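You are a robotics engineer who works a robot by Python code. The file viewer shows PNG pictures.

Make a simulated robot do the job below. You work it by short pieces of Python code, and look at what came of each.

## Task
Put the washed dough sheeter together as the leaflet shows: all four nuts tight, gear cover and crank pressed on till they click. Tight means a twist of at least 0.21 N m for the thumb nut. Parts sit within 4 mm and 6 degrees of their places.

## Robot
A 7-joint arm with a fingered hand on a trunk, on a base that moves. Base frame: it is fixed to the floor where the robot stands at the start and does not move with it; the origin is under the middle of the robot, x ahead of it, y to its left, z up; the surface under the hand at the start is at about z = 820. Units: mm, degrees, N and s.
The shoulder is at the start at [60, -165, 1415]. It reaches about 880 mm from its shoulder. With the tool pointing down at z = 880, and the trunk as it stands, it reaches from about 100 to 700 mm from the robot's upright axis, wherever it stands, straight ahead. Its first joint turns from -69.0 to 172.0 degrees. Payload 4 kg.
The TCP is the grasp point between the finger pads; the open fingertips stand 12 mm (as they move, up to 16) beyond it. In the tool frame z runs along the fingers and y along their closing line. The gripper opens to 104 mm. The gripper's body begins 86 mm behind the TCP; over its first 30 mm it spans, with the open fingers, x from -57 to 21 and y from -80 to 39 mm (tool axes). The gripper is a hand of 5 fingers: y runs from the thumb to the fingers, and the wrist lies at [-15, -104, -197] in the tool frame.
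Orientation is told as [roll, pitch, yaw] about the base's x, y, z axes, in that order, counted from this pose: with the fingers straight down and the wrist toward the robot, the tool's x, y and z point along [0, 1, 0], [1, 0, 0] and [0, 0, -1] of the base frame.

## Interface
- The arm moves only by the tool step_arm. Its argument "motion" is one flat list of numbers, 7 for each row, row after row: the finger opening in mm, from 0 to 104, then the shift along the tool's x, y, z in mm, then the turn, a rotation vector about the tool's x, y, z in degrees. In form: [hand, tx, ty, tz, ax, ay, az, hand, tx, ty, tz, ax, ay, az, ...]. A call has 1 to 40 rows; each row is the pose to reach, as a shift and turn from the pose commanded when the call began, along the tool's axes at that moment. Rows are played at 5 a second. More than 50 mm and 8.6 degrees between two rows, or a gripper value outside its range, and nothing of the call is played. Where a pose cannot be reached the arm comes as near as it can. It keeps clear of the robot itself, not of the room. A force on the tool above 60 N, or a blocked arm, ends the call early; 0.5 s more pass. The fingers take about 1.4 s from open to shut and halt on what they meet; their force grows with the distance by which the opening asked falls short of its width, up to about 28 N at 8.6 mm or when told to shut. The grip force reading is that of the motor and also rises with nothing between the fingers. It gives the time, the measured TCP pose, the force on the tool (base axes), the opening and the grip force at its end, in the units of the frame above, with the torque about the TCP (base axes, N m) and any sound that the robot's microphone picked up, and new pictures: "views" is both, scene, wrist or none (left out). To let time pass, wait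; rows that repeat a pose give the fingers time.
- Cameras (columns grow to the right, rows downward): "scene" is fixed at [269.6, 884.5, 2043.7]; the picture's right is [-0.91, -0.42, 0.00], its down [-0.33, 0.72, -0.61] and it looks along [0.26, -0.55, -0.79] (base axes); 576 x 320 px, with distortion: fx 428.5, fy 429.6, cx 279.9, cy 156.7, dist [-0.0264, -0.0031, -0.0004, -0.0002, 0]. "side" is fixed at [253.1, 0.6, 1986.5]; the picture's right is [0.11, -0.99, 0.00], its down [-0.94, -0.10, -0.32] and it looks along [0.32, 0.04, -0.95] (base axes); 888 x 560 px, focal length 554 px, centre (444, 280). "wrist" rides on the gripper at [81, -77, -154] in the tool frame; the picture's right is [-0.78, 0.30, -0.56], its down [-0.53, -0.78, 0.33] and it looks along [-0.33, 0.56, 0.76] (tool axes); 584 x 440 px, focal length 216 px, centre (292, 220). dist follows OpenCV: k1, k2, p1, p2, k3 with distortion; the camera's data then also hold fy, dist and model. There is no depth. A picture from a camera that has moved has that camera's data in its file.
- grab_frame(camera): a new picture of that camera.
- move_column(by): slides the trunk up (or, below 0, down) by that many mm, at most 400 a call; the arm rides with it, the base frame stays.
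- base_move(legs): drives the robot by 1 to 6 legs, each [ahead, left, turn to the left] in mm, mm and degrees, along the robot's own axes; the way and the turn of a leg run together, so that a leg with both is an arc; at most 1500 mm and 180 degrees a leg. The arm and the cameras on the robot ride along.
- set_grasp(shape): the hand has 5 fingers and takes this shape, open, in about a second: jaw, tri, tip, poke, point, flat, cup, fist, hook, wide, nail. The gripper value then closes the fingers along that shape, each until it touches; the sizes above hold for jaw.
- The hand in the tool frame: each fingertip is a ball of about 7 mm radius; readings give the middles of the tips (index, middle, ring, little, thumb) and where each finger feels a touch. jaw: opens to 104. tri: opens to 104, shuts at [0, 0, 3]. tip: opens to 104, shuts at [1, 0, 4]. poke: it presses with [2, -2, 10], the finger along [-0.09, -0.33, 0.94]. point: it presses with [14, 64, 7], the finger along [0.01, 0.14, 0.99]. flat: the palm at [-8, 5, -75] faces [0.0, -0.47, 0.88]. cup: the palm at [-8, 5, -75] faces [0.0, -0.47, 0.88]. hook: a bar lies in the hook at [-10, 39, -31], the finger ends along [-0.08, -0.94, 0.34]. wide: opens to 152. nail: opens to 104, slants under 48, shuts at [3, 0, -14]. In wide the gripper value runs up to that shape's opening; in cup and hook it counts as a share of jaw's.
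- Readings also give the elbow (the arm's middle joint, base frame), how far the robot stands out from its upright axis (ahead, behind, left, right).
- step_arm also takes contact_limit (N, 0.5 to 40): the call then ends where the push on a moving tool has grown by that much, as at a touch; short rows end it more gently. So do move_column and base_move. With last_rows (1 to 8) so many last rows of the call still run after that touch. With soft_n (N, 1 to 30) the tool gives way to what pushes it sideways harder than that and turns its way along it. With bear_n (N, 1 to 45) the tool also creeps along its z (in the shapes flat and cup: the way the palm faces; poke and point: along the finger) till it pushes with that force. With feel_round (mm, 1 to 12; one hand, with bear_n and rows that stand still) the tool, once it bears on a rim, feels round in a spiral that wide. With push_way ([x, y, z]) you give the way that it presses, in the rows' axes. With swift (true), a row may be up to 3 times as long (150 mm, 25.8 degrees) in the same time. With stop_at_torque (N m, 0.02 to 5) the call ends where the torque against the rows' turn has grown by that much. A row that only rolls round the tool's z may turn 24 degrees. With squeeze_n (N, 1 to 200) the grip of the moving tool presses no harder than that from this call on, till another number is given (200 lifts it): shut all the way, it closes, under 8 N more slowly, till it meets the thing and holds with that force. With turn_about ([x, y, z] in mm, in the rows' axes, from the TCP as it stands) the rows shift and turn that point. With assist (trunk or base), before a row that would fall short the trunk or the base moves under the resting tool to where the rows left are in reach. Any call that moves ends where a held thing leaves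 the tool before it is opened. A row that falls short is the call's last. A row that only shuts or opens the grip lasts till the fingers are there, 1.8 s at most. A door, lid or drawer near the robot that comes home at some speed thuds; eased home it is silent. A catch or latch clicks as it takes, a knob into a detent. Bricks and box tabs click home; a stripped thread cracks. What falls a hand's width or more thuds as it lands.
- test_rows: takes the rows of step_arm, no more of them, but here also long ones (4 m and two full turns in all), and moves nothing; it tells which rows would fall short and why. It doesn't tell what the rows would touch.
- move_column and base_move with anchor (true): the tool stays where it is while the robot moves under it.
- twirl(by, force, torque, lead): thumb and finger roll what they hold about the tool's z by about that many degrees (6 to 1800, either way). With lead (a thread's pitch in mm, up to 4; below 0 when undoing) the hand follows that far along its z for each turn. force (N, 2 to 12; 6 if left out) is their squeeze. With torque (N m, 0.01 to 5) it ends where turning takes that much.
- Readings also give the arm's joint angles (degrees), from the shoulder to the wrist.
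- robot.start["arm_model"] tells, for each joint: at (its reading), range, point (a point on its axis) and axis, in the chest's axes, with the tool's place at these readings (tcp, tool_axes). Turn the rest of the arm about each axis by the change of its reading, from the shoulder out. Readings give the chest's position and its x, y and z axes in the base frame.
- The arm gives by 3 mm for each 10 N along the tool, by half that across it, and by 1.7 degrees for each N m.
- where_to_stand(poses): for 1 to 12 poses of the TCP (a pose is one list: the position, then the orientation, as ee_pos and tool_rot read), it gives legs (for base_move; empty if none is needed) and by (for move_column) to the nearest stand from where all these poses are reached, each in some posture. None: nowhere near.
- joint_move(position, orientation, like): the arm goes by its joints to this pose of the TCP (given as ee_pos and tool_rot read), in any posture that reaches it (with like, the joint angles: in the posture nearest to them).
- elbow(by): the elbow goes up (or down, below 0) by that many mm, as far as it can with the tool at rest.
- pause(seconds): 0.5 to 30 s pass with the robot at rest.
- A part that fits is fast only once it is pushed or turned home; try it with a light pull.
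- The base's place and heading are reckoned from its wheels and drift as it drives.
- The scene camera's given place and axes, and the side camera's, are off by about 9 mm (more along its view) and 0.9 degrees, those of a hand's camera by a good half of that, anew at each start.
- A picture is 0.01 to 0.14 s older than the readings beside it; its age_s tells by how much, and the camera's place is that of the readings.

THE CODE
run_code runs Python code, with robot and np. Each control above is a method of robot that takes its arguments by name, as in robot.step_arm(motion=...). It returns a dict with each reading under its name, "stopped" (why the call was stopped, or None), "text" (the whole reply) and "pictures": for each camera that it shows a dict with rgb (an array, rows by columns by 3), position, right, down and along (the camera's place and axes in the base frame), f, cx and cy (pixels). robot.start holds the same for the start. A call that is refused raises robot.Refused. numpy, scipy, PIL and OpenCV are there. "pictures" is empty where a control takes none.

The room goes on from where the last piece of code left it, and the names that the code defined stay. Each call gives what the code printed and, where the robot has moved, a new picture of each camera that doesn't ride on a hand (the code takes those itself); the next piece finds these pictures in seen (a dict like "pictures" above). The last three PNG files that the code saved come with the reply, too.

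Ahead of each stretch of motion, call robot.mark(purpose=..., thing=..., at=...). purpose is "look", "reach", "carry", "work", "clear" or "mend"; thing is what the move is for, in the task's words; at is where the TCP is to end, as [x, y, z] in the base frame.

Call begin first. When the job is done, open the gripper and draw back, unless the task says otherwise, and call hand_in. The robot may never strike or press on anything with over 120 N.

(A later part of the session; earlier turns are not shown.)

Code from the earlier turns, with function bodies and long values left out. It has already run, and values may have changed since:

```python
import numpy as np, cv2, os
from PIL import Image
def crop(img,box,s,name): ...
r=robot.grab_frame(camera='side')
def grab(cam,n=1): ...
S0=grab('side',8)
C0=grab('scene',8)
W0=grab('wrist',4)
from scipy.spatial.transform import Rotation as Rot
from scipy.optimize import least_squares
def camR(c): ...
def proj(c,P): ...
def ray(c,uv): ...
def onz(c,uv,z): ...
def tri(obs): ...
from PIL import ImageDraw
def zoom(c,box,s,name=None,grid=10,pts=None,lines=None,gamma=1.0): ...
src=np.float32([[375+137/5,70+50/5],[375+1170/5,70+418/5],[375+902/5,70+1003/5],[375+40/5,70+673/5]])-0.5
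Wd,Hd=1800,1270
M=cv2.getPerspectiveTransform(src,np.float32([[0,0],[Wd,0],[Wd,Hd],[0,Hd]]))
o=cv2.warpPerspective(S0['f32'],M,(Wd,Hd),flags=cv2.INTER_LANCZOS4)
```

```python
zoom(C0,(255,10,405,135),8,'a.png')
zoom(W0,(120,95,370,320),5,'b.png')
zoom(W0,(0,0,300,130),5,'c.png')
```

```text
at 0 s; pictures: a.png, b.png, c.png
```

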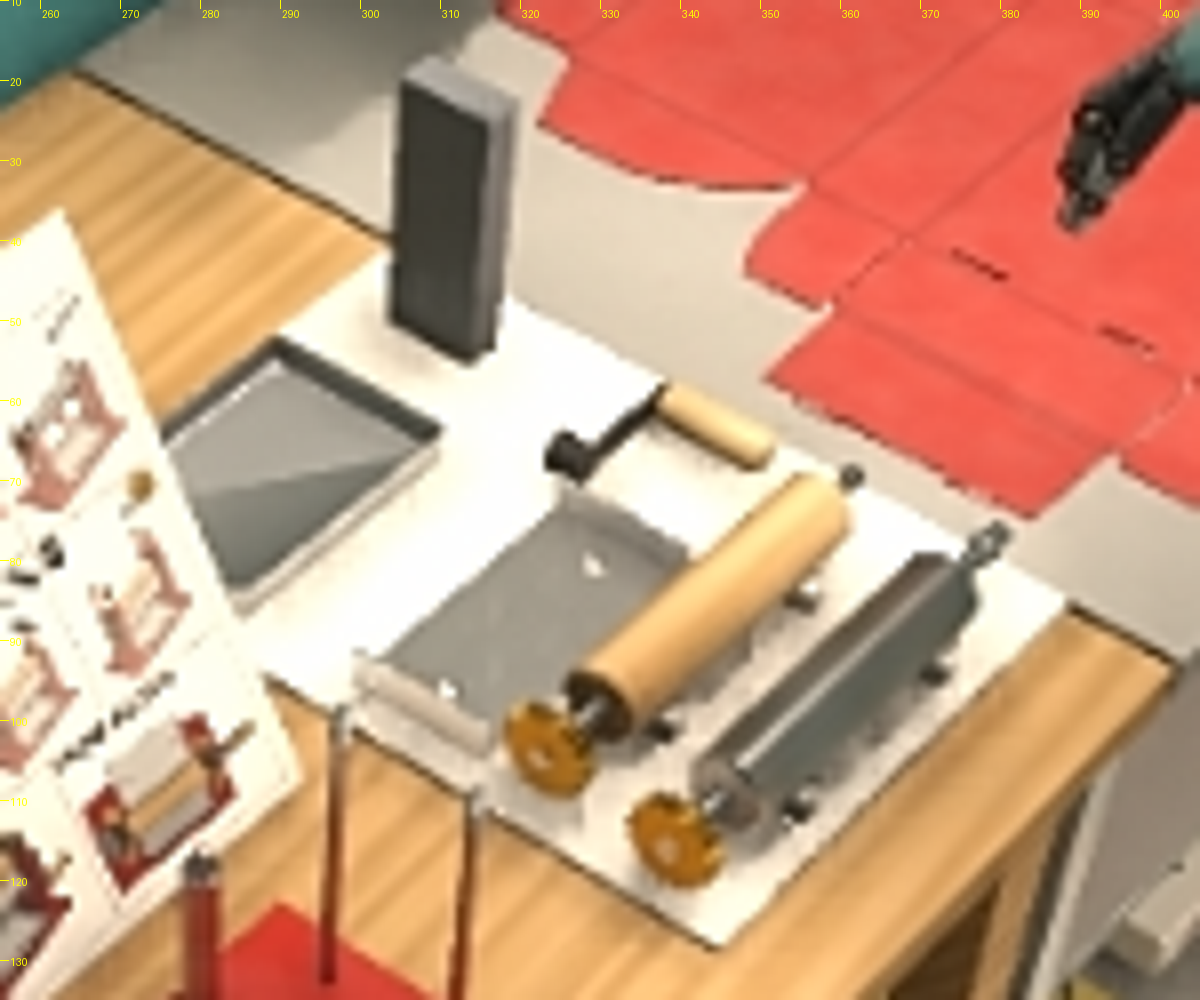

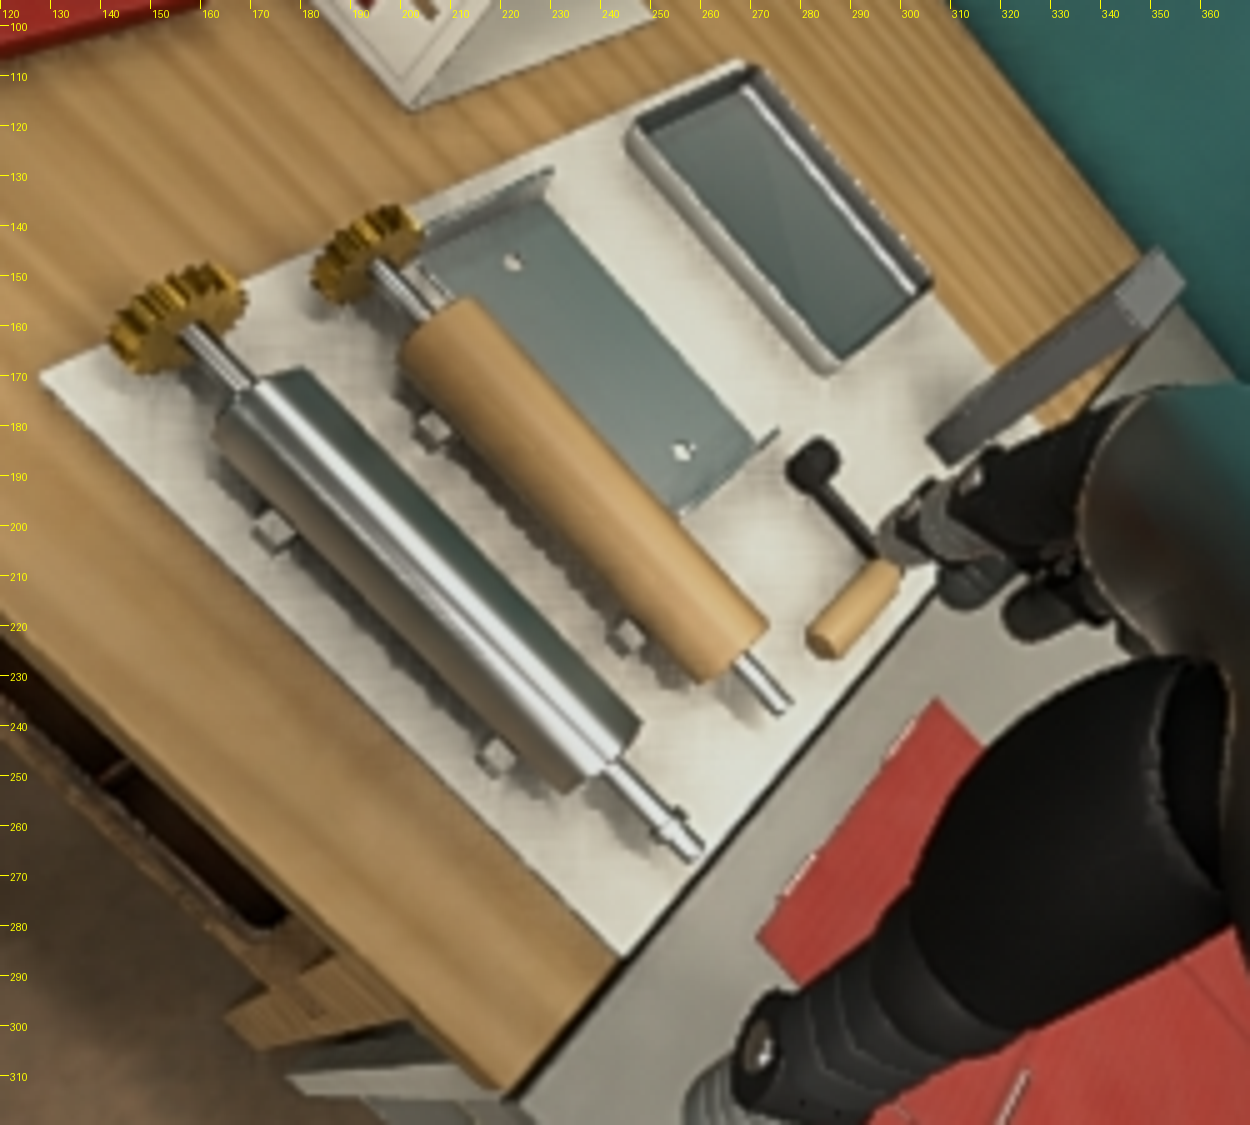

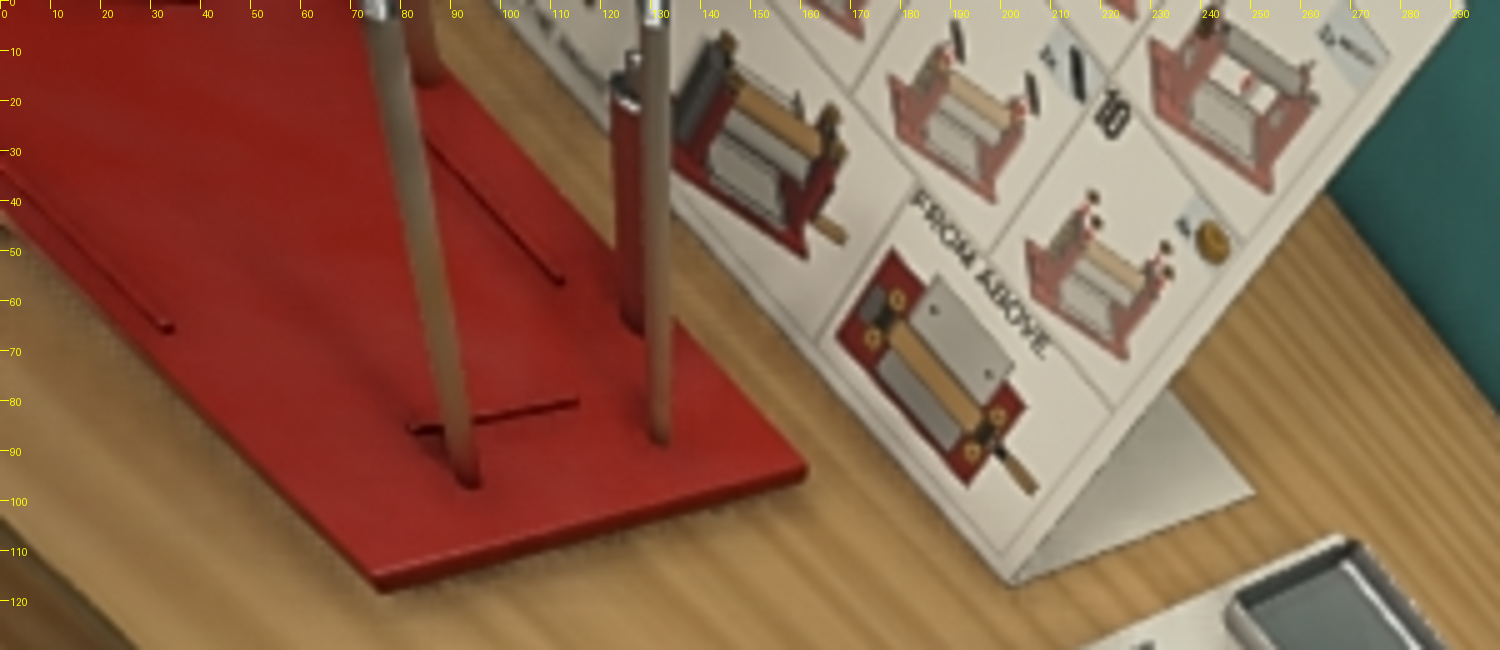

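```python
R0=np.array([[0,1,0],[1,0,0],[0,0,-1]],float).T   # columns: tool x,y,z
def rpy2R(rpy): return Rot.from_euler('xyz',rpy,degrees=True).as_matrix()@R0
def R2rpy(R): return Rot.from_matrix(R@R0.T).as_euler('xyz',degrees=True)
VIEWS={'S0':S0,'C0':C0,'W0':W0}
W0['tR']=rpy2R(robot.start['tool_rot']); W0['tp']=np.array(robot.start['ee_pos'])
print(W0['tR'].T@(W0['position']-W0['tp']), camR(W0)@W0['tR'])
OBS=[]
def add(view,box,s,d,sig=0.4):
    for k,(x,y) in d.items(): OBS.append((view,k,np.array([box[0]+x/s,box[1]+y/s]),sig))
add('S0',(350,210),7,dict(bBL=(313,133),bBR=(1169,463),bFR=(979,950),bFL=(91,596)))
add('S0',(350,210),7,dict(tBL=(356,80),tFL=(249,305),tBR=(1111,368),tFR=(1017,604),rBL=(392,316),rFL=(298,513),rBR=(1043,569),rFR=(962,776),pL=(576,145),pR=(958,292)),0.6)
add('C0',(225,95),10,dict(bBL=(104,765),bBR=(651,277),bFR=(1011,508),bFL=(476,1033)))
add('C0',(225,95),10,dict(tBL=(286,422),tFL=(455,538),tBR=(725,38),tFR=(893,142),rBL=(306,743),rFL=(462,860),rBR=(710,373),rFR=(862,473),pL=(322,422),pR=(551,216)),0.6)
add('W0',(0,0),5,dict(bFR=(377,577),bBR=(807,466),rFR=(467,480),rBR=(660,438),lBR=(1013,587),pR=(633,55)),0.6)
add('S0',(195,90),6,dict(gFR=(776,1260),gFL=(33,955),A1=(387,841),A2=(609,833),B1=(912,143),B2=(1081,236),N1=(306,588),N2=(637,300),N3=(833,255),N4=(1146,299),K1a=(296,710),K1b=(201,872),K2a=(765,786),lBL=(1127,689)))
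add('C0',(100,130),7,dict(gFR=(1164,650),gFL=(664,1149),A1=(843,612),A2=(905,465),B1=(424,151),B2=(562,71),N1=(446,831),N2=(313,530),N3=(352,387),N4=(508,201),K1a=(547,872),K1b=(661,975),K2a=(781,547),lBL=(802,310)))
add('S0',(535,185),5.5,dict(wFL=(37,1007),wFR=(826,1326),cBL=(1122,177),cBR=(1189,200),cFR=(1150,340),cFL=(1086,315),hL=(310,591),hR=(601,706),lBR=(108,472)),0.5)
add('C0',(255,10),8,dict(wFL=(720,947),wFR=(1066,603),cBL=(402,70),cBR=(436,56),cFR=(519,100),cFL=(487,118),hL=(447,688),hR=(593,565),lBR=(302,779),lTR=(62,208)),0.5)
add('W0',(120,95),5,dict(wFL=(39,376),wFR=(622,956),hL=(513,262),hR=(682,451),cBL=(1158,246),cBR=(1187,284),cFR=(1143,327),cFL=(1113,290)),0.5)
add('S0',(375,70),5,dict(lTR=(1170,418),lTL=(137,50)),0.5)
add('C0',(160,25),7,dict(lTL=(80,523)),0.5)
CAL={'S':np.zeros(6),'C':np.zeros(6),'W':np.zeros(6)}
def corr(c,x):
    d=dict(c); R=camR(c)
    d['position']=c['position']+R.T@x[:3]
    R2=Rot.from_rotvec(np.radians(x[3:6])).as_matrix()@R
    d['right'],d['down'],d['along']=R2
    return d
LEVEL=[['gFR','gFL','wFL','wFR'],['bBL','bBR','bFR','bFL','rBL','rFL','rBR','rFR'],['tBL','tFL','tBR','tFR'],['A1','A2','B1','B2'],['N1','N2','N3','N4'],['cBL','cBR','cFR','cFL'],['lTL','lTR'],['lBL','lBR'],['pL','pR']]
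VERT=[('tBL','rBL'),('tFL','rFL'),('tBR','rBR'),('tFR','rFR')]
KNOWN={}
def BA(verbose=True):
    global PTS
    names=sorted({o[1] for o in OBS if sum(p[1]==o[1] for p in OBS)>1 or o[1] in KNOWN})
    ix={n:i for i,n in enumerate(names)}
    P0=np.array([KNOWN[n][0] if n in KNOWN else tri([(corr(VIEWS[v],CAL[v[0]]),uv) for v,k,uv,s in OBS if k==n])[0] for n in names])
    byv={}
    for v,k,uv,s in OBS:
        if k in ix: byv.setdefault(v,[]).append((ix[k],uv,s))
    def res(x):
        cal={'S':x[:6],'C':x[6:12],'W':x[12:18]}; P=x[18:].reshape(-1,3); r=[]
        for v,l in byv.items():
            c=corr(VIEWS[v],cal[v[0]])
            r.append(((proj(c,P[[a[0] for a in l]])-[a[1] for a in l])/np.array([a[2] for a in l])[:,None]).ravel())
        r.append(x[:6]/[5,5,8,.55,.55,.55]); r.append(x[6:12]/[5,5,8,.55,.55,.55]); r.append(x[12:18]/[3,3,4,.35,.35,.35])
        for g in LEVEL:
            z=P[[ix[n] for n in g if n in ix],2]; r.append((z-z.mean())/0.3)
        for a,b in VERT: r.append((P[ix[a],:2]-P[ix[b],:2])/0.3)
        for n,(p,s) in KNOWN.items():
            if n in ix: r.append((P[ix[n]]-p)/s)
        return np.concatenate(r)
    s=least_squares(res,np.r_[CAL['S'],CAL['C'],CAL['W'],P0.ravel()],loss='soft_l1')
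    x=s.x; CAL.update(S=x[:6],C=x[6:12],W=x[12:18]); PTS={n:x[18:].reshape(-1,3)[i] for n,i in ix.items()}
    if verbose:
        print('cost',s.cost,len(s.fun)); print({k:np.round(v,2) for k,v in CAL.items()})
        for n in names: print(n,np.round(PTS[n],1),[(v,np.round(proj(corr(VIEWS[v],CAL[v[0]]),PTS[n])[0]-uv,1).tolist()) for v,k,uv,s_ in OBS if k==n])
BA()
zoom(corr(S0,CAL['S']),(690,360,800,490),8,'a.png',pts=[W0['tp']+W0['tR']@np.array(t) for t in robot.start['fingertips']])
zoom(corr(C0,CAL['C']),(375,0,455,60),12,'b.png',pts=[W0['tp']+W0['tR']@np.array(t) for t in robot.start['fingertips']])
zoom(corr(W0,CAL['W']),(240,170,380,345),6,'c.png',pts=[W0['tp']+W0['tR']@np.array(t) for t in robot.start['fingertips']],gamma=0.6)
```

```text
[  79.73458824  -76.5        -152.13939476] [[-0.7778831   0.29610516 -0.55427396]
 [-0.53382825 -0.77672957  0.33424327]
 [-0.33154982  0.55588929  0.76227411]]
cost 15.529126170187602 244
{'S': array([-4.71, -0.66,  4.73, -0.1 , -0.53,  0.07]), 'C': array([ 0.32,  0.18,  0.36,  0.46, -0.46, -0.36]), 'W': array([ 1.34,  0.62, -0.16,  0.01,  0.02,  0.43])}
A1 [666.8 409.3 968.4] [('S0', [0.0, -0.1]), ('C0', [0.1, 0.1])]
A2 [677.5 336.9 968.4] [('S0', [-0.0, -0.0]), ('C0', [0.0, -0.0])]
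B1 [955.7 281.  968.4] [('S0', [0.0, -0.0]), ('C0', [0.0, 0.0])]
B2 [923.9 215.1 968.4] [('S0', [0.0, 0.0]), ('C0', [-0.0, 0.0])]
K1a [774.3 512.1 826.3] [('S0', [0.0, -0.0]), ('C0', [0.0, 0.0])]
K1b [704.1 532.1 827.2] [('S0', [0.0, -0.1]), ('C0', [0.2, 0.1])]
K2a [762.7 328.3 826.1] [('S0', [0.0, -0.0]), ('C0', [0.0, 0.0])]
N1 [822.4 516.5 833.5] [('S0', [0.1, 0.1]), ('C0', [-0.1, 0.0])]
N2 [963.5 414.4 833.4] [('S0', [-0.0, 0.1]), ('C0', [-0.1, -0.0])]
N3 [992.8 340.5 833.4] [('S0', [0.0, 0.1]), ('C0', [-0.1, -0.0])]
N4 [986.5 213.2 833.4] [('S0', [-0.1, 0.1]), ('C0', [-0.1, -0.3])]
bBL [762.8 162.7 821.9] [('S0', [-0.2, 0.0]), ('C0', [0.1, -0.4])]
bBR [ 679.2 -122.8  821.9] [('S0', [-0.0, 0.1]), ('C0', [0.1, -0.1]), ('W0', [0.1, -0.3])]
bFL [598.4 209.8 822. ] [('S0', [0.1, 0.0]), ('C0', [-0.1, 0.1])]
bFR [516.2 -75.8 821.9] [('S0', [0.2, 0.1]), ('C0', [-0.1, -0.5]), ('W0', [-0.4, -0.4])]
cBL [ 796.7 -541.2  977.4] [('S0', [0.3, -0.1]), ('C0', [0.1, 0.6]), ('W0', [-0.3, -0.0])]
cBR [ 789.3 -564.7  977.4] [('S0', [0.2, 0.2]), ('C0', [-0.4, -0.3]), ('W0', [-0.4, -0.1])]
cFL [ 740.1 -523.9  977.3] [('S0', [-0.1, -0.2]), ('C0', [0.7, 0.4]), ('W0', [0.5, -0.1])]
cFR [ 732.8 -546.1  977.3] [('S0', [-0.2, -0.2]), ('C0', [0.3, 0.1]), ('W0', [0.2, 0.1])]
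gFL [669.  593.1 813.2] [('S0', [0.1, -0.0]), ('C0', [0.0, 0.1])]
gFR [580.7 294.7 813.1] [('S0', [-0.2, -0.0]), ('C0', [0.1, -0.5])]
hL [ 660.2 -288.8  819.2] [('S0', [-0.0, 0.0]), ('C0', [0.1, 0.2]), ('W0', [0.1, -0.1])]
hR [ 625.  -404.5  819.5] [('S0', [-0.1, -0.1]), ('C0', [0.1, -0.1]), ('W0', [-0.0, 0.1])]
lBL [826.1 199.6 811.1] [('S0', [0.1, -0.2]), ('C0', [0.1, 0.3])]
lBR [ 705.6 -208.8  811.1] [('W0', [-0.7, -0.2]), ('S0', [0.6, -0.0]), ('C0', [-0.1, 0.1])]
lTL [ 970.   155.9 1078.1] [('S0', [0.0, -0.2]), ('C0', [0.2, 0.2])]
lTR [ 848.2 -250.8 1078.1] [('C0', [0.0, -0.0]), ('S0', [-0.0, -0.0])]
pL [720.2  70.2 928.7] [('S0', [-0.1, 0.2]), ('C0', [-0.3, -0.5])]
pR [686.1 -45.6 928.7] [('S0', [-0.3, 0.2]), ('C0', [0.1, 0.1]), ('W0', [0.3, -0.0])]
rBL [701.8 128.3 822. ] [('S0', [0.1, 0.1]), ('C0', [-0.1, 0.4])]
rBR [640.  -85.7 822. ] [('S0', [0.0, -0.1]), ('C0', [-0.2, 0.3]), ('W0', [-0.1, 0.5])]
rFL [632.3 148.8 822. ] [('S0', [0.2, 0.2]), ('C0', [-0.2, 0.0])]
rFR [570.1 -65.1 822. ] [('S0', [-0.3, -0.0]), ('C0', [-0.1, 0.3]), ('W0', [0.3, 0.3])]
tBL [701.8 128.3 999.7] [('S0', [0.1, 0.2]), ('C0', [-0.5, -0.1])]
tBR [640.  -85.7 999.6] [('S0', [-0.1, -0.1]), ('C0', [-0.0, -0.1])]
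tFL [632.3 148.8 999.7] [('S0', [-0.1, 0.1]), ('C0', [-0.3, 0.1])]
tFR [570.1 -65.1 999.6] [('S0', [-0.2, 0.1]), ('C0', [0.1, -0.2])]
wFL [ 482.2 -188.7  813.2] [('S0', [-0.1, -0.0]), ('C0', [-0.3, 0.0]), ('W0', [0.0, 0.3])]
wFR [ 394.5 -487.7  813.2] [('S0', [-0.2, -0.0]), ('C0', [0.2, -0.2]), ('W0', [0.1, -0.0])]
at 0 s; pictures: a.png, b.png, c.png
```

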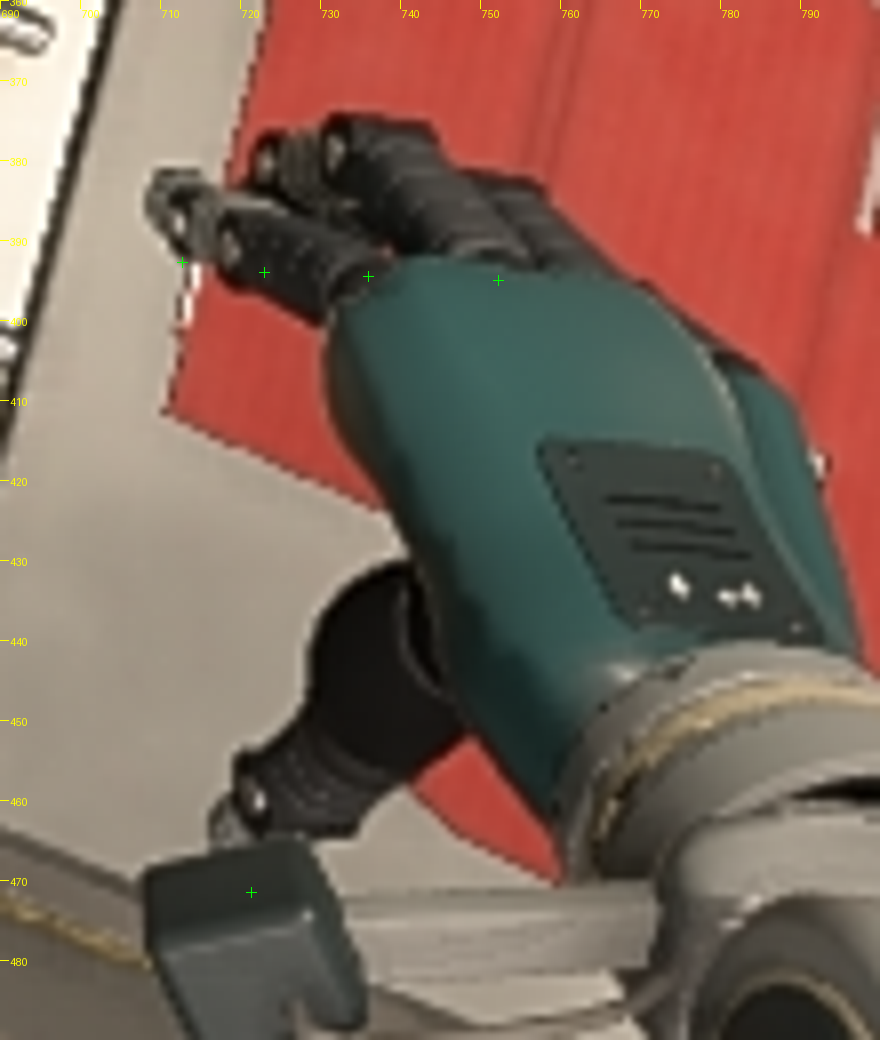

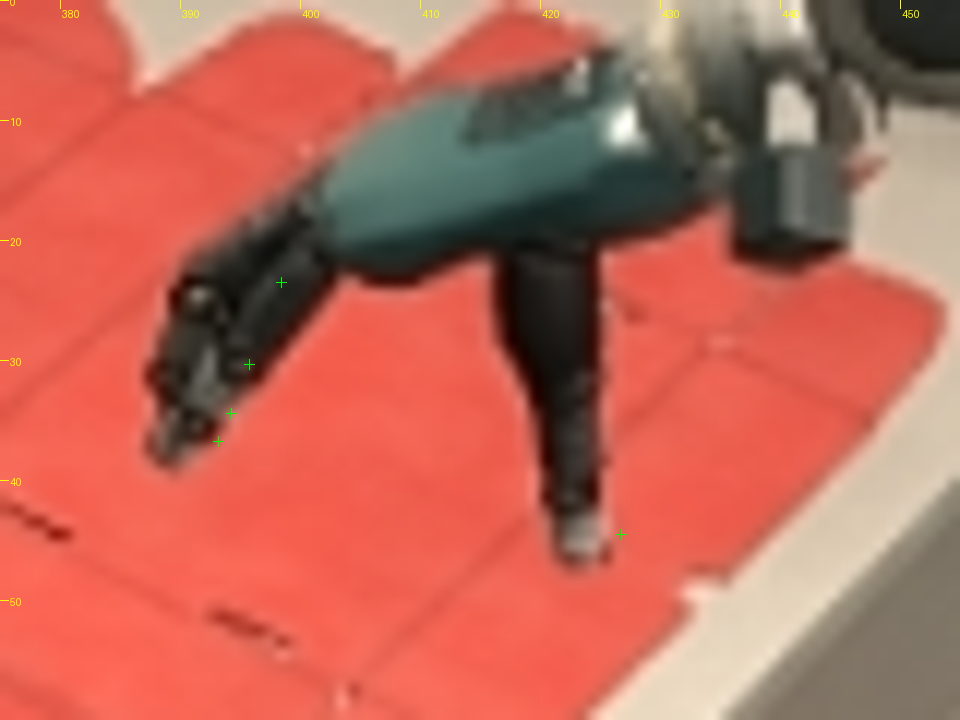

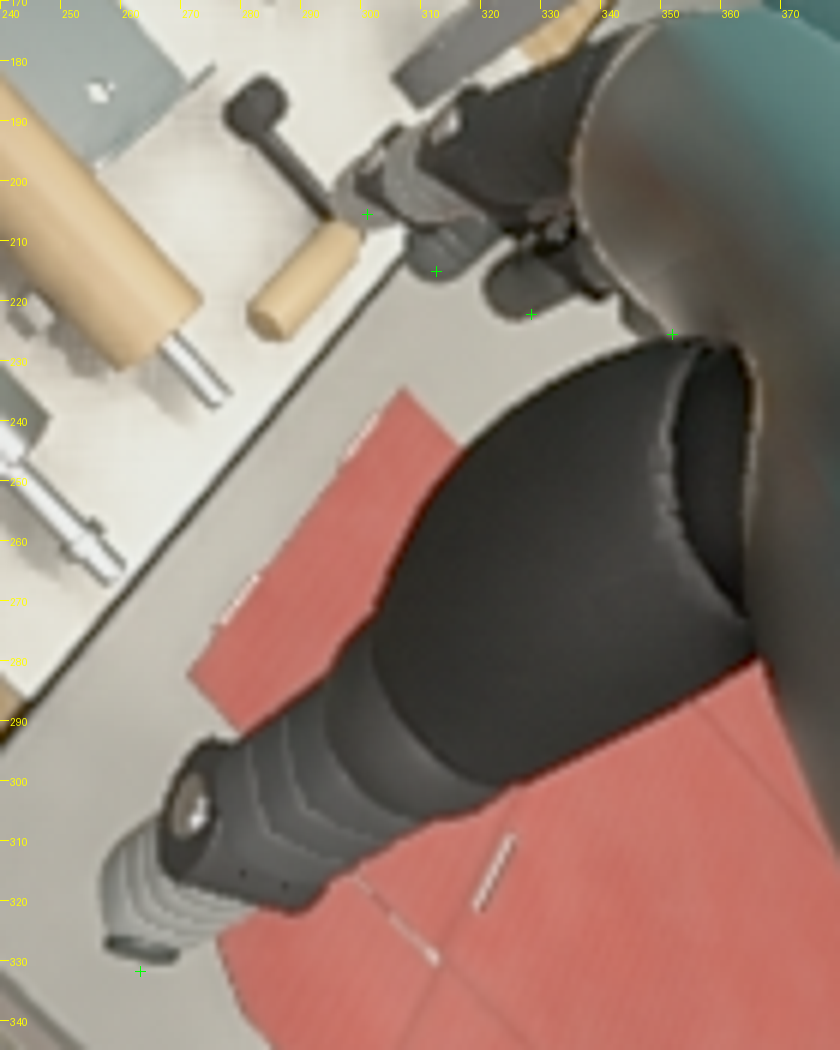

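```python
ft=[W0['tp']+W0['tR']@np.array(t) for t in robot.start['fingertips']]
for n,p in zip(['f0i','f0m','f0r','f0l','f0t'],ft): KNOWN[n]=(p,0.7)
add('S0',(690,360),8,dict(f0i=(178,205),f0t=(240,828)),1.2)
add('C0',(375,0),12,dict(f0i=(172,443),f0t=(580,538)),0.7)
add('W0',(240,170),6,dict(f0i=(365,195),f0m=(438,250),f0r=(518,288),f0t=(147,915)),1.5)
BA()
```

```text
cost 21.82008274964101 272
{'S': array([-4.88,  4.81,  1.54, -0.02, -0.6 , -0.24]), 'C': array([ 2.36, -0.96,  1.44,  0.43, -0.74, -0.59]), 'W': array([ 1.61,  2.7 , -8.99,  0.51,  0.08,  0.39])}
A1 [659.8 405.4 972.9] [('S0', [0.0, -0.1]), ('C0', [0.1, 0.1])]
A2 [670.1 333.3 972.9] [('S0', [-0.0, -0.0]), ('C0', [0.0, -0.0])]
B1 [946.6 275.9 972.9] [('S0', [0.0, -0.0]), ('C0', [0.0, 0.0])]
B2 [914.7 210.5 972.9] [('S0', [0.0, 0.0]), ('C0', [-0.0, 0.0])]
K1a [767.1 507.1 831.8] [('S0', [0.0, -0.0]), ('C0', [0.0, 0.0])]
K1b [697.3 527.5 832.7] [('S0', [0.0, -0.1]), ('C0', [0.2, 0.1])]
K2a [754.5 324.1 831.5] [('S0', [0.0, -0.0]), ('C0', [0.0, 0.0])]
N1 [815.  511.2 838.8] [('S0', [0.1, 0.1]), ('C0', [-0.1, 0.0])]
N2 [954.8 408.7 838.8] [('S0', [-0.0, 0.1]), ('C0', [-0.1, -0.0])]
N3 [983.6 334.9 838.8] [('S0', [-0.0, 0.1]), ('C0', [-0.1, -0.0])]
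N4 [976.6 208.2 838.8] [('S0', [-0.1, 0.1]), ('C0', [-0.1, -0.3])]
bBL [753.6 159.2 827.5] [('S0', [-0.2, 0.0]), ('C0', [0.1, -0.4])]
bBR [ 668.8 -124.7  827.5] [('S0', [0.0, 0.1]), ('C0', [0.0, -0.1]), ('W0', [0.1, -0.5])]
bFL [590.3 207.  827.5] [('S0', [0.1, 0.0]), ('C0', [-0.1, 0.1])]
bFR [506.9 -76.9 827.4] [('S0', [0.2, 0.0]), ('C0', [-0.2, -0.5]), ('W0', [-0.5, -0.2])]
cBL [ 783.2 -541.2  982.9] [('S0', [0.2, -0.1]), ('C0', [0.0, 0.7]), ('W0', [-0.1, -0.1])]
cBR [ 775.8 -564.6  982.9] [('S0', [0.1, 0.2]), ('C0', [-0.4, -0.3]), ('W0', [-0.2, -0.1])]
cFL [ 727.2 -523.8  982.9] [('S0', [-0.2, -0.2]), ('C0', [0.6, 0.5]), ('W0', [0.6, 0.0])]
cFR [ 719.8 -545.8  982.9] [('S0', [-0.2, -0.2]), ('C0', [0.3, 0.2]), ('W0', [0.3, 0.2])]
f0i [ 416.5 -412.1 1100.5] [('S0', [-0.7, 0.9]), ('C0', [0.6, 0.1]), ('W0', [0.2, -0.2])]
f0m [ 416.3 -428.8 1099.3] [('W0', [-0.8, -0.1])]
f0r [ 416.8 -446.4 1104.3] [('W0', [0.7, 0.5])]
f0t [ 298.6 -418.5 1101.4] [('S0', [0.4, 1.4]), ('C0', [0.2, -0.2]), ('W0', [0.3, -1.5])]
gFL [662.6 588.4 819.1] [('S0', [0.1, -0.1]), ('C0', [0.0, 0.1])]
gFR [573.1 291.7 819. ] [('S0', [-0.3, -0.0]), ('C0', [0.2, -0.6])]
hL [ 649.  -289.9  825. ] [('S0', [0.0, 0.0]), ('C0', [0.1, 0.2]), ('W0', [0.1, -0.1])]
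hR [ 613.2 -404.7  825.8] [('S0', [-0.0, -0.1]), ('C0', [0.1, -0.1]), ('W0', [-0.1, 0.1])]
lBL [816.9 195.6 816.6] [('S0', [0.1, -0.2]), ('C0', [0.2, 0.3])]
lBR [ 694.6 -210.6  816.6] [('W0', [-0.6, -0.2]), ('S0', [0.7, -0.0]), ('C0', [-0.1, 0.1])]
lTL [ 960.3  151.2 1082.2] [('S0', [0.0, -0.2]), ('C0', [0.2, 0.2])]
lTR [ 836.8 -253.2 1082.2] [('C0', [0.0, 0.0]), ('S0', [0.0, -0.0])]
pL [711.   67.3 933.5] [('S0', [-0.1, 0.3]), ('C0', [-0.3, -0.5])]
pR [676.5 -48.  933.5] [('S0', [-0.2, 0.1]), ('C0', [0.1, 0.1]), ('W0', [0.2, -0.0])]
rBL [692.9 125.3 827.5] [('S0', [0.1, 0.0]), ('C0', [-0.1, 0.4])]
rBR [630.2 -87.5 827.5] [('S0', [0.1, -0.2]), ('C0', [-0.2, 0.3]), ('W0', [-0.1, 0.4])]
rFL [623.8 146.1 827.5] [('S0', [0.2, 0.1]), ('C0', [-0.2, 0.0])]
rFR [560.8 -66.7 827.5] [('S0', [-0.3, -0.1]), ('C0', [-0.1, 0.3]), ('W0', [0.2, 0.3])]
tBL [ 692.9  125.3 1004.5] [('S0', [0.1, 0.3]), ('C0', [-0.4, -0.2])]
tBR [ 630.2  -87.5 1004.5] [('S0', [-0.0, -0.0]), ('C0', [-0.0, -0.1])]
tFL [ 623.8  146.1 1004.5] [('S0', [-0.1, 0.1]), ('C0', [-0.2, 0.0])]
tFR [ 560.8  -66.7 1004.5] [('S0', [-0.2, 0.1]), ('C0', [0.1, -0.2])]
wFL [ 472.5 -189.2  819.1] [('S0', [-0.1, -0.1]), ('C0', [-0.4, 0.0]), ('W0', [-0.0, 0.4])]
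wFR [ 383.7 -486.8  819. ] [('S0', [-0.0, -0.1]), ('C0', [0.1, -0.2]), ('W0', [-0.1, 0.1])]
at 0 s; pictures: none, as the robot has not moved
```

```python
def cv(name): return corr(VIEWS[name],CAL[name[0]])
def setM():
    global MO,MA,MR
    P=PTS; rods=[(P['t'+k]+P['r'+k])/2 for k in('BL','FL','BR','FR')]
    MO=np.mean(rods,0); MO[2]=0
    v=(rods[0]+rods[1]-rods[2]-rods[3])+(P['bBL']+P['bFL']-P['bBR']-P['bFR'])
    MA=np.degrees(np.arctan2(v[1],v[0]))-90; MR=Rot.from_euler('z',MA,degrees=True).as_matrix()
setM()
def m2b(p): return np.array(p,float)@MR.T+MO
def b2m(p): return (np.array(p,float)-MO)@MR
print(MO,MA)
for n in PTS: print(n,np.round(b2m(PTS[n]),1))
def ortho(c,ur,vr,z,s=4,name=None,gamma=1.0,grid=20,pts=None):
    # picture: up=+u, left=+v
    H=int((ur[1]-ur[0])*s); Wd=int((vr[1]-vr[0])*s)
    uu=ur[1]-(np.arange(H)+.5)/s; vv=vr[1]-(np.arange(Wd)+.5)/s
    U,V=np.meshgrid(uu,vv,indexing='ij'); P=m2b(np.stack([U.ravel(),V.ravel(),np.full(U.size,z)],1))
    q=(proj(c,P)-0.5).astype(np.float32).reshape(H,Wd,2)
    img=c['f32'] if 'f32' in c else c['rgb'].astype(np.float32)
    o=cv2.remap(img,q[...,0],q[...,1],cv2.INTER_CUBIC); o=np.clip(255*(np.clip(o,0,255)/255)**gamma,0,255).astype(np.uint8)
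    im=Image.fromarray(o); d=ImageDraw.Draw(im)
    for u in range(int(np.ceil(ur[0]/grid))*grid,int(ur[1]),grid):
        Y=(ur[1]-u)*s; d.text((2,Y-5),str(u),fill=(255,255,0))
        for v in range(int(np.ceil(vr[0]/grid))*grid,int(vr[1]),grid):
            X=(vr[1]-v)*s; d.ellipse([X-1,Y-1,X+1,Y+1],fill=(0,255,255))
    for v in range(int(np.ceil(vr[0]/grid))*grid,int(vr[1]),grid): d.text(((vr[1]-v)*s-8,2),str(v),fill=(255,255,0))
    if pts is not None:
        for p in pts:
            X=(vr[1]-p[1])*s;Y=(ur[1]-p[0])*s; d.line([(X-6,Y),(X+6,Y)],fill=(0,255,0)); d.line([(X,Y-6),(X,Y+6)],fill=(0,255,0))
    if name: im.save(name)
    return im
ortho(cv('S0'),(-110,120),(-160,180),830,4,'a.png')
ortho(cv('S0'),(-110,320),(-580,-220),838,3,'b.png')
ortho(cv('S0'),(-140,320),(230,580),840,3,'c.png')
```

```text
[626.92929662  29.29979938   0.        ] -16.480536255300024
A1 [-75.2 370.  972.9]
A2 [-44.8 303.7 972.9]
B1 [236.6 327.2 972.9]
B2 [224.5 255.4 972.9]
K1a [ -1.1 497.9 831.8]
K1b [-73.8 497.7 832.7]
K2a [ 38.7 318.9 831.5]
N1 [ 43.6 515.5 838.8]
N2 [206.8 456.9 838.8]
N3 [255.3 394.2 838.8]
N4 [284.5 270.8 838.8]
bBL [ 84.6 160.5 827.5]
bBR [  83.9 -135.8  827.5]
bFL [-85.6 160.  827.5]
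bFR [ -84.9 -135.9  827.4]
cBL [ 311.7 -502.7  982.9]
cBR [ 311.2 -527.3  982.9]
cFL [ 253.  -502.   982.9]
cFR [ 252.2 -525.1  982.9]
f0i [ -76.6 -483.  1100.5]
f0m [ -72.  -499.  1099.3]
f0r [ -66.5 -515.7 1104.3]
f0t [-187.8 -522.5 1101.4]
gFL [-124.4  546.2  819.1]
gFR [-126.   236.3  819. ]
hL [ 111.7 -299.8  825. ]
hR [ 109.9 -420.1  825.8]
lBL [135.  213.3 816.6]
lBR [ 133.  -210.9  816.6]
lTL [ 285.1  211.5 1082.2]
lTR [ 281.4 -211.3 1082.2]
pL [ 69.9  60.3 933.5]
pR [ 69.5 -60.1 933.5]
rBL [ 36.  110.8 827.5]
rBR [  36.3 -111.1  827.5]
rFL [-36.1 111.1 827.5]
rFR [ -36.2 -110.8  827.5]
tBL [  36.   110.8 1004.5]
tBR [  36.3 -111.1 1004.5]
tFL [ -36.1  111.1 1004.5]
tFR [ -36.2 -110.8 1004.5]
wFL [ -86.1 -253.4  819.1]
wFR [ -86.9 -563.9  819. ]
at 0 s; pictures: a.png, b.png, c.png
```

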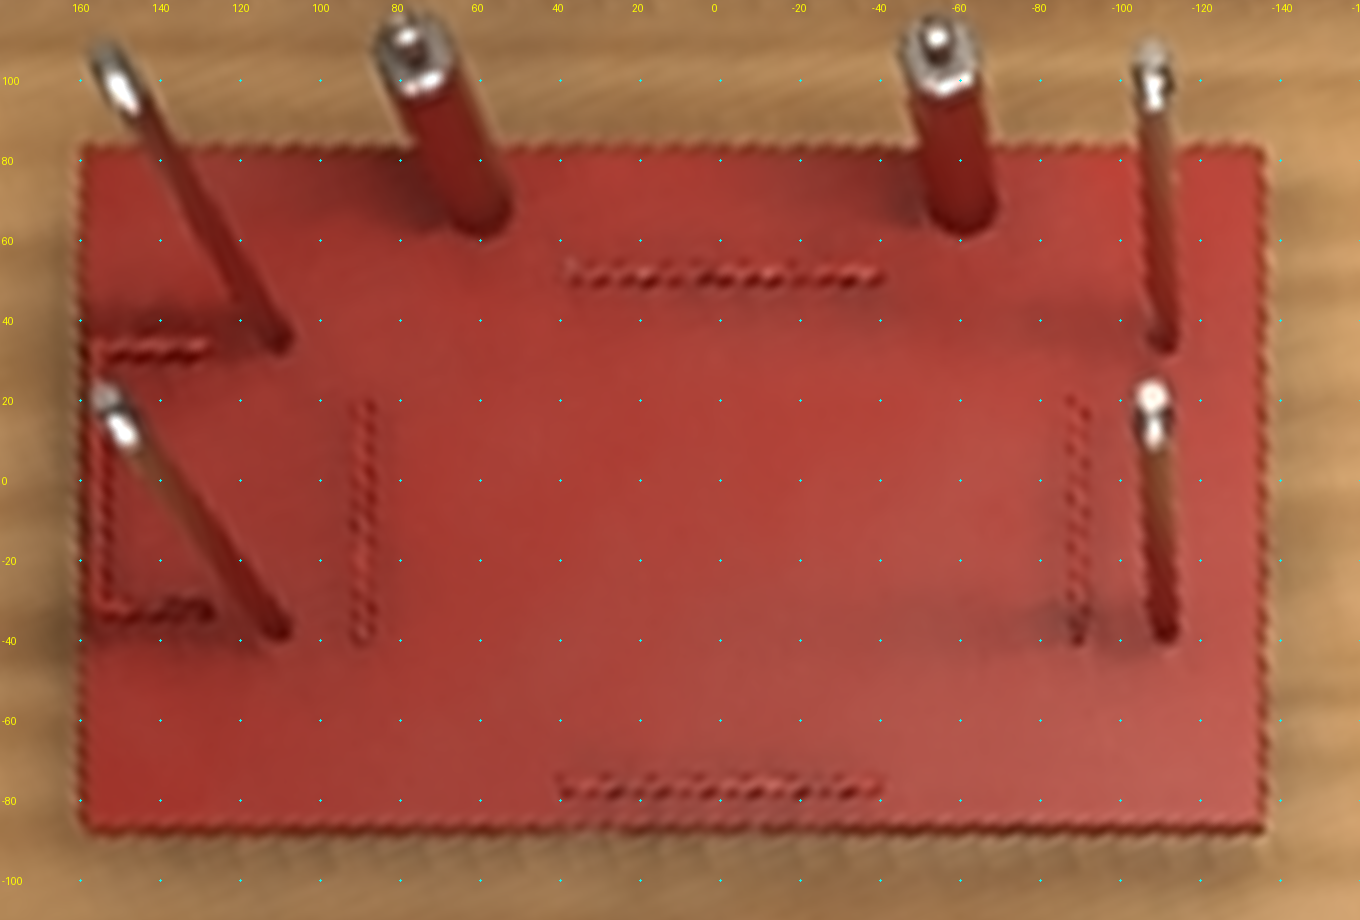

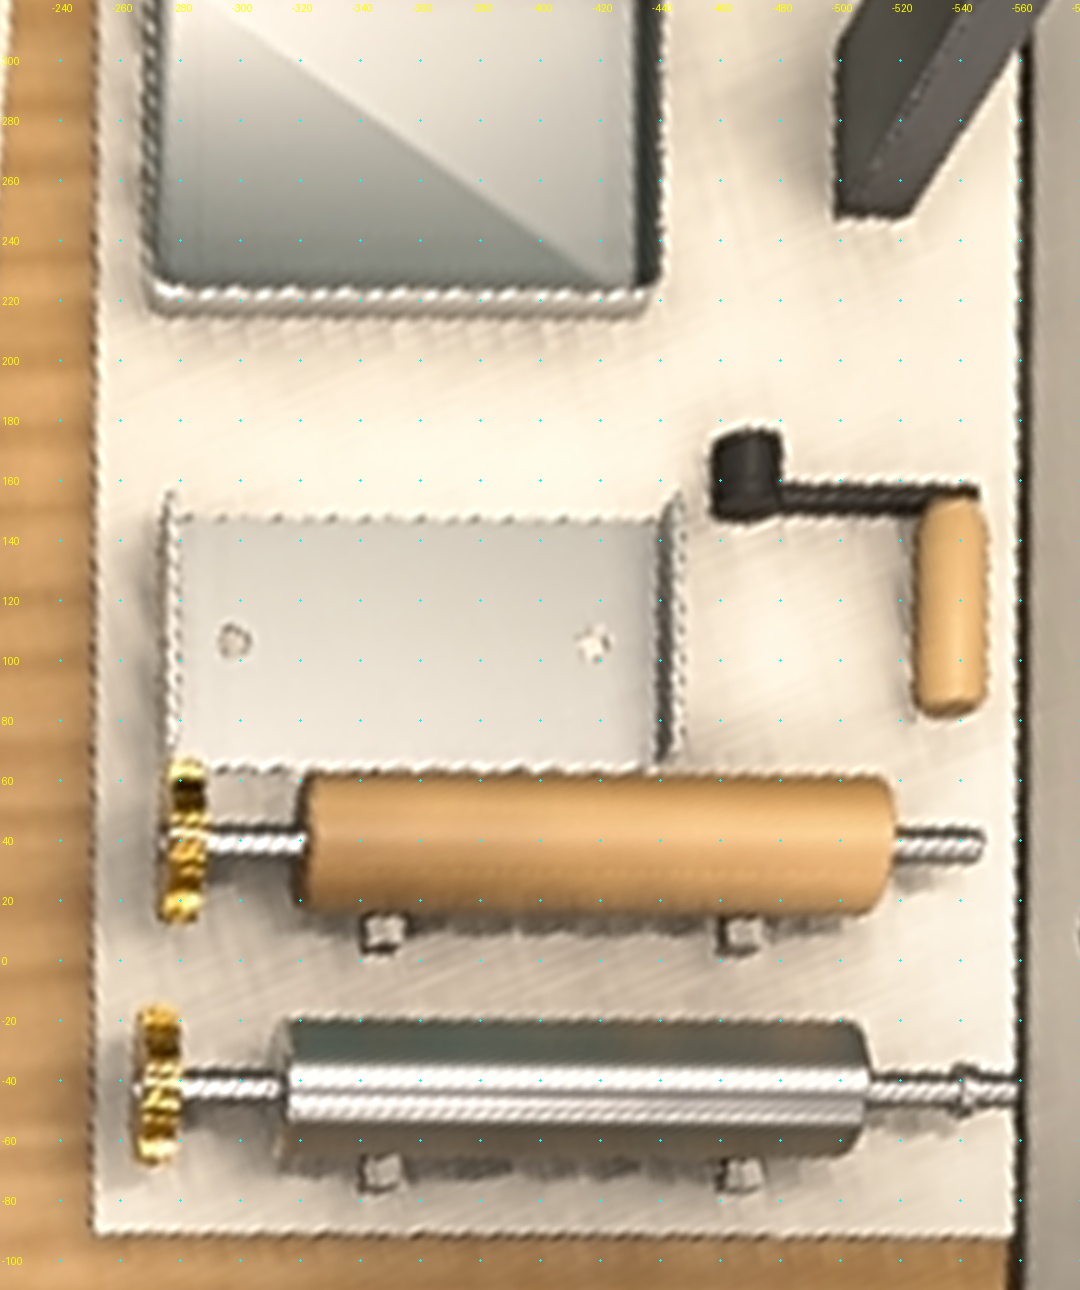

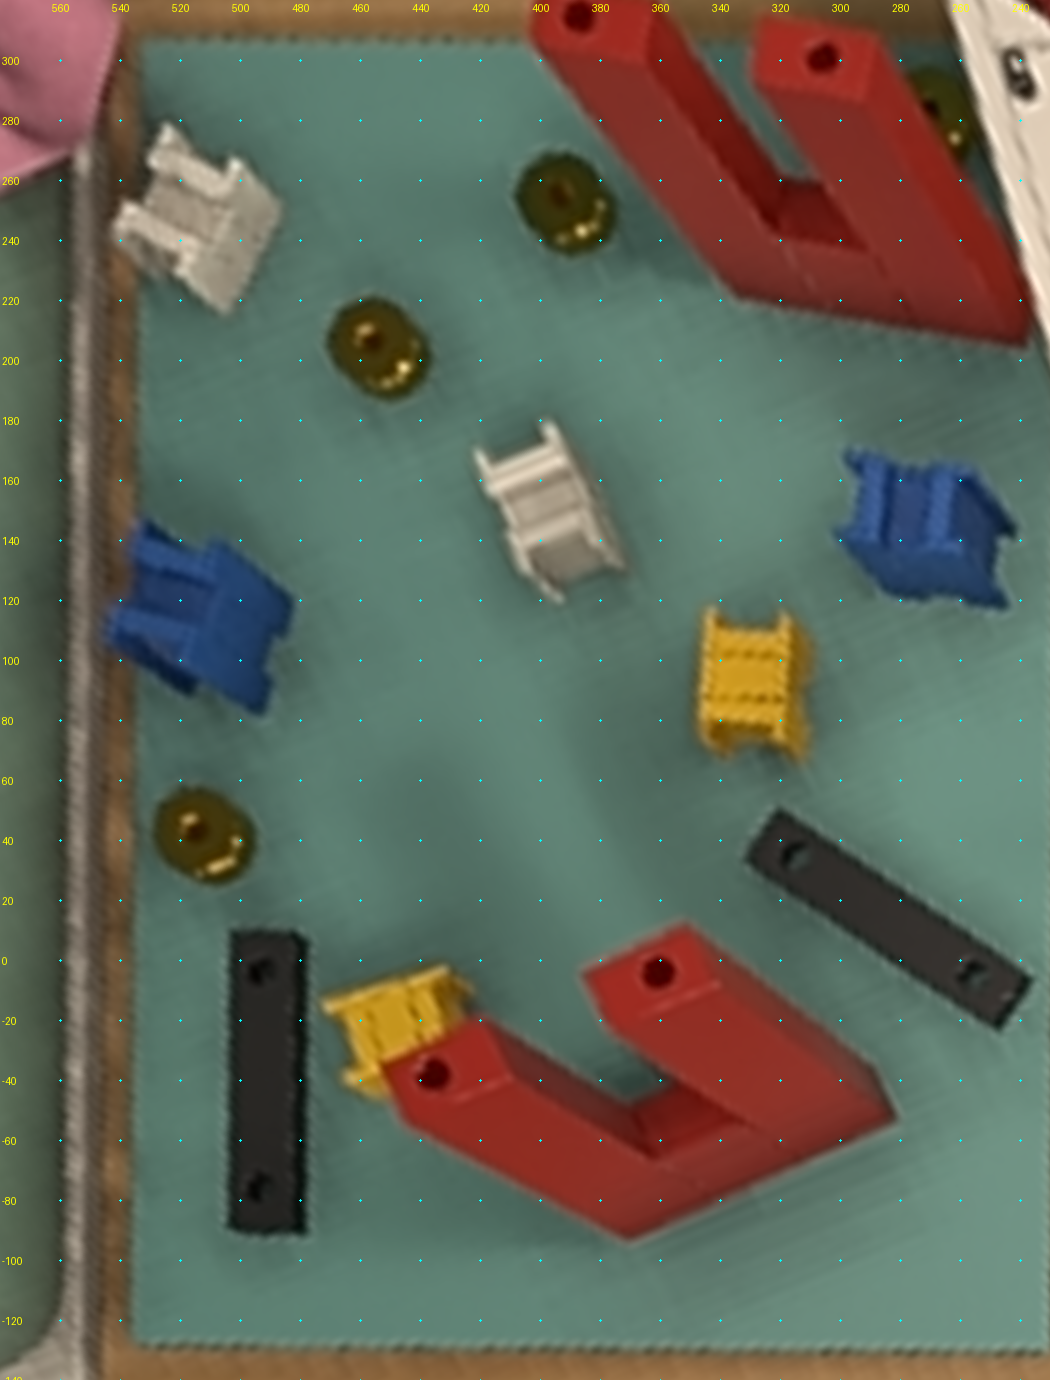

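```python
def boxl(c,size,z0,z1,yaw=0):
    R=Rot.from_euler('z',yaw,degrees=True).as_matrix()
    cs=[np.array([c[0],c[1],0])+R@np.array([sx*size[0]/2,sy*size[1]/2,0]) for sx,sy in[(1,1),(1,-1),(-1,-1),(-1,1),(1,1)]]
    L=[[p+[0,0,z] for p in cs] for z in(z0,z1)]+[[p+[0,0,z0],p+[0,0,z1]] for p in cs[:4]]
    return [m2b(l) for l in L]
def mtri(*a):
    P,e=tri([(cv(v),np.array([b[0]+x/s,b[1]+y/s])) for v,b,s,(x,y) in a]); return np.round(b2m(P),1),e
print('tray FR',mtri(('S0',(535,185),5.5,(737,464)),('C0',(255,10),8,(443,429)),('W0',(120,95),5,(838,360))))
print('tray BR',mtri(('S0',(535,185),5.5,(808,212)),('C0',(255,10),8,(276,334)),('W0',(120,95),5,(936,283))))
print('tray FL',mtri(('S0',(535,185),5.5,(326,312)),('W0',(120,95),5,(624,125))))
print('tray BL',mtri(('S0',(535,185),5.5,(412,72)),('W0',(120,95),5,(753,58))))
print('slotB front left',mtri(('S0',(195,90),6,(984,342)),('C0',(100,130),7,(520,263))))
print('slotB front right',mtri(('S0',(195,90),6,(1053,378)),('C0',(100,130),7,(573,235))))
def frame_lines(a,b,W=100,T=22,H=154,slot=30,zs=70):
    a=b2m(PTS[a]);b=b2m(PTS[b]); c=(a+b)/2; d=(b-a); yaw=np.degrees(np.arctan2(d[1],d[0])); e=d/np.linalg.norm(d)
    L=[]
    for s in(1,-1): L+=boxl(c+s*e*(W+slot)/4,((W-slot)/2,T),819,819+H,yaw)
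    L+=boxl(c,(slot,T),819,819+zs,yaw); print(c,yaw,np.linalg.norm(d))
    return L
L=frame_lines('A1','A2')+frame_lines('B1','B2')
zoom(cv('S0'),(240,100,395,270),7,'a.png',lines=L)
zoom(cv('C0'),(150,130,245,250),10,'b.png',lines=L)
ortho(cv('S0'),(200,360),(-460,-250),838,5,'c.png')
```

```text
tray FR (array([ 222. , -437.3,  842.4]), [array([-0.8, -0.8]), array([ 0.3, -0.2]), array([0.1, 0.5])])
tray BR (array([ 340. , -439. ,  840.4]), [array([0. , 0.4]), array([-0.1,  0. ]), array([ 0.1, -0.1])])
tray FL (array([ 225. , -268.2,  833.3]), [array([-0.3,  0.2]), array([0.3, 0. ])])
tray BL (array([ 339.4, -268.5,  841.1]), [array([-0.2,  0.1]), array([0.1, 0. ])])
slotB front left (array([222.4, 306.5, 877.4]), [array([ 0. , -0.1]), array([0., 0.])])
slotB front right (array([219.8, 277.1, 872.6]), [array([-0. ,  0.2]), array([-0.1, -0.1])])
[-59.98919364 336.84420273 972.90470807] -65.37217472335335 72.85699626606505
[230.55912199 291.2894514  972.90857237] -99.57172176582495 72.82084252949149
at 0 s; pictures: a.png, b.png, c.png
```

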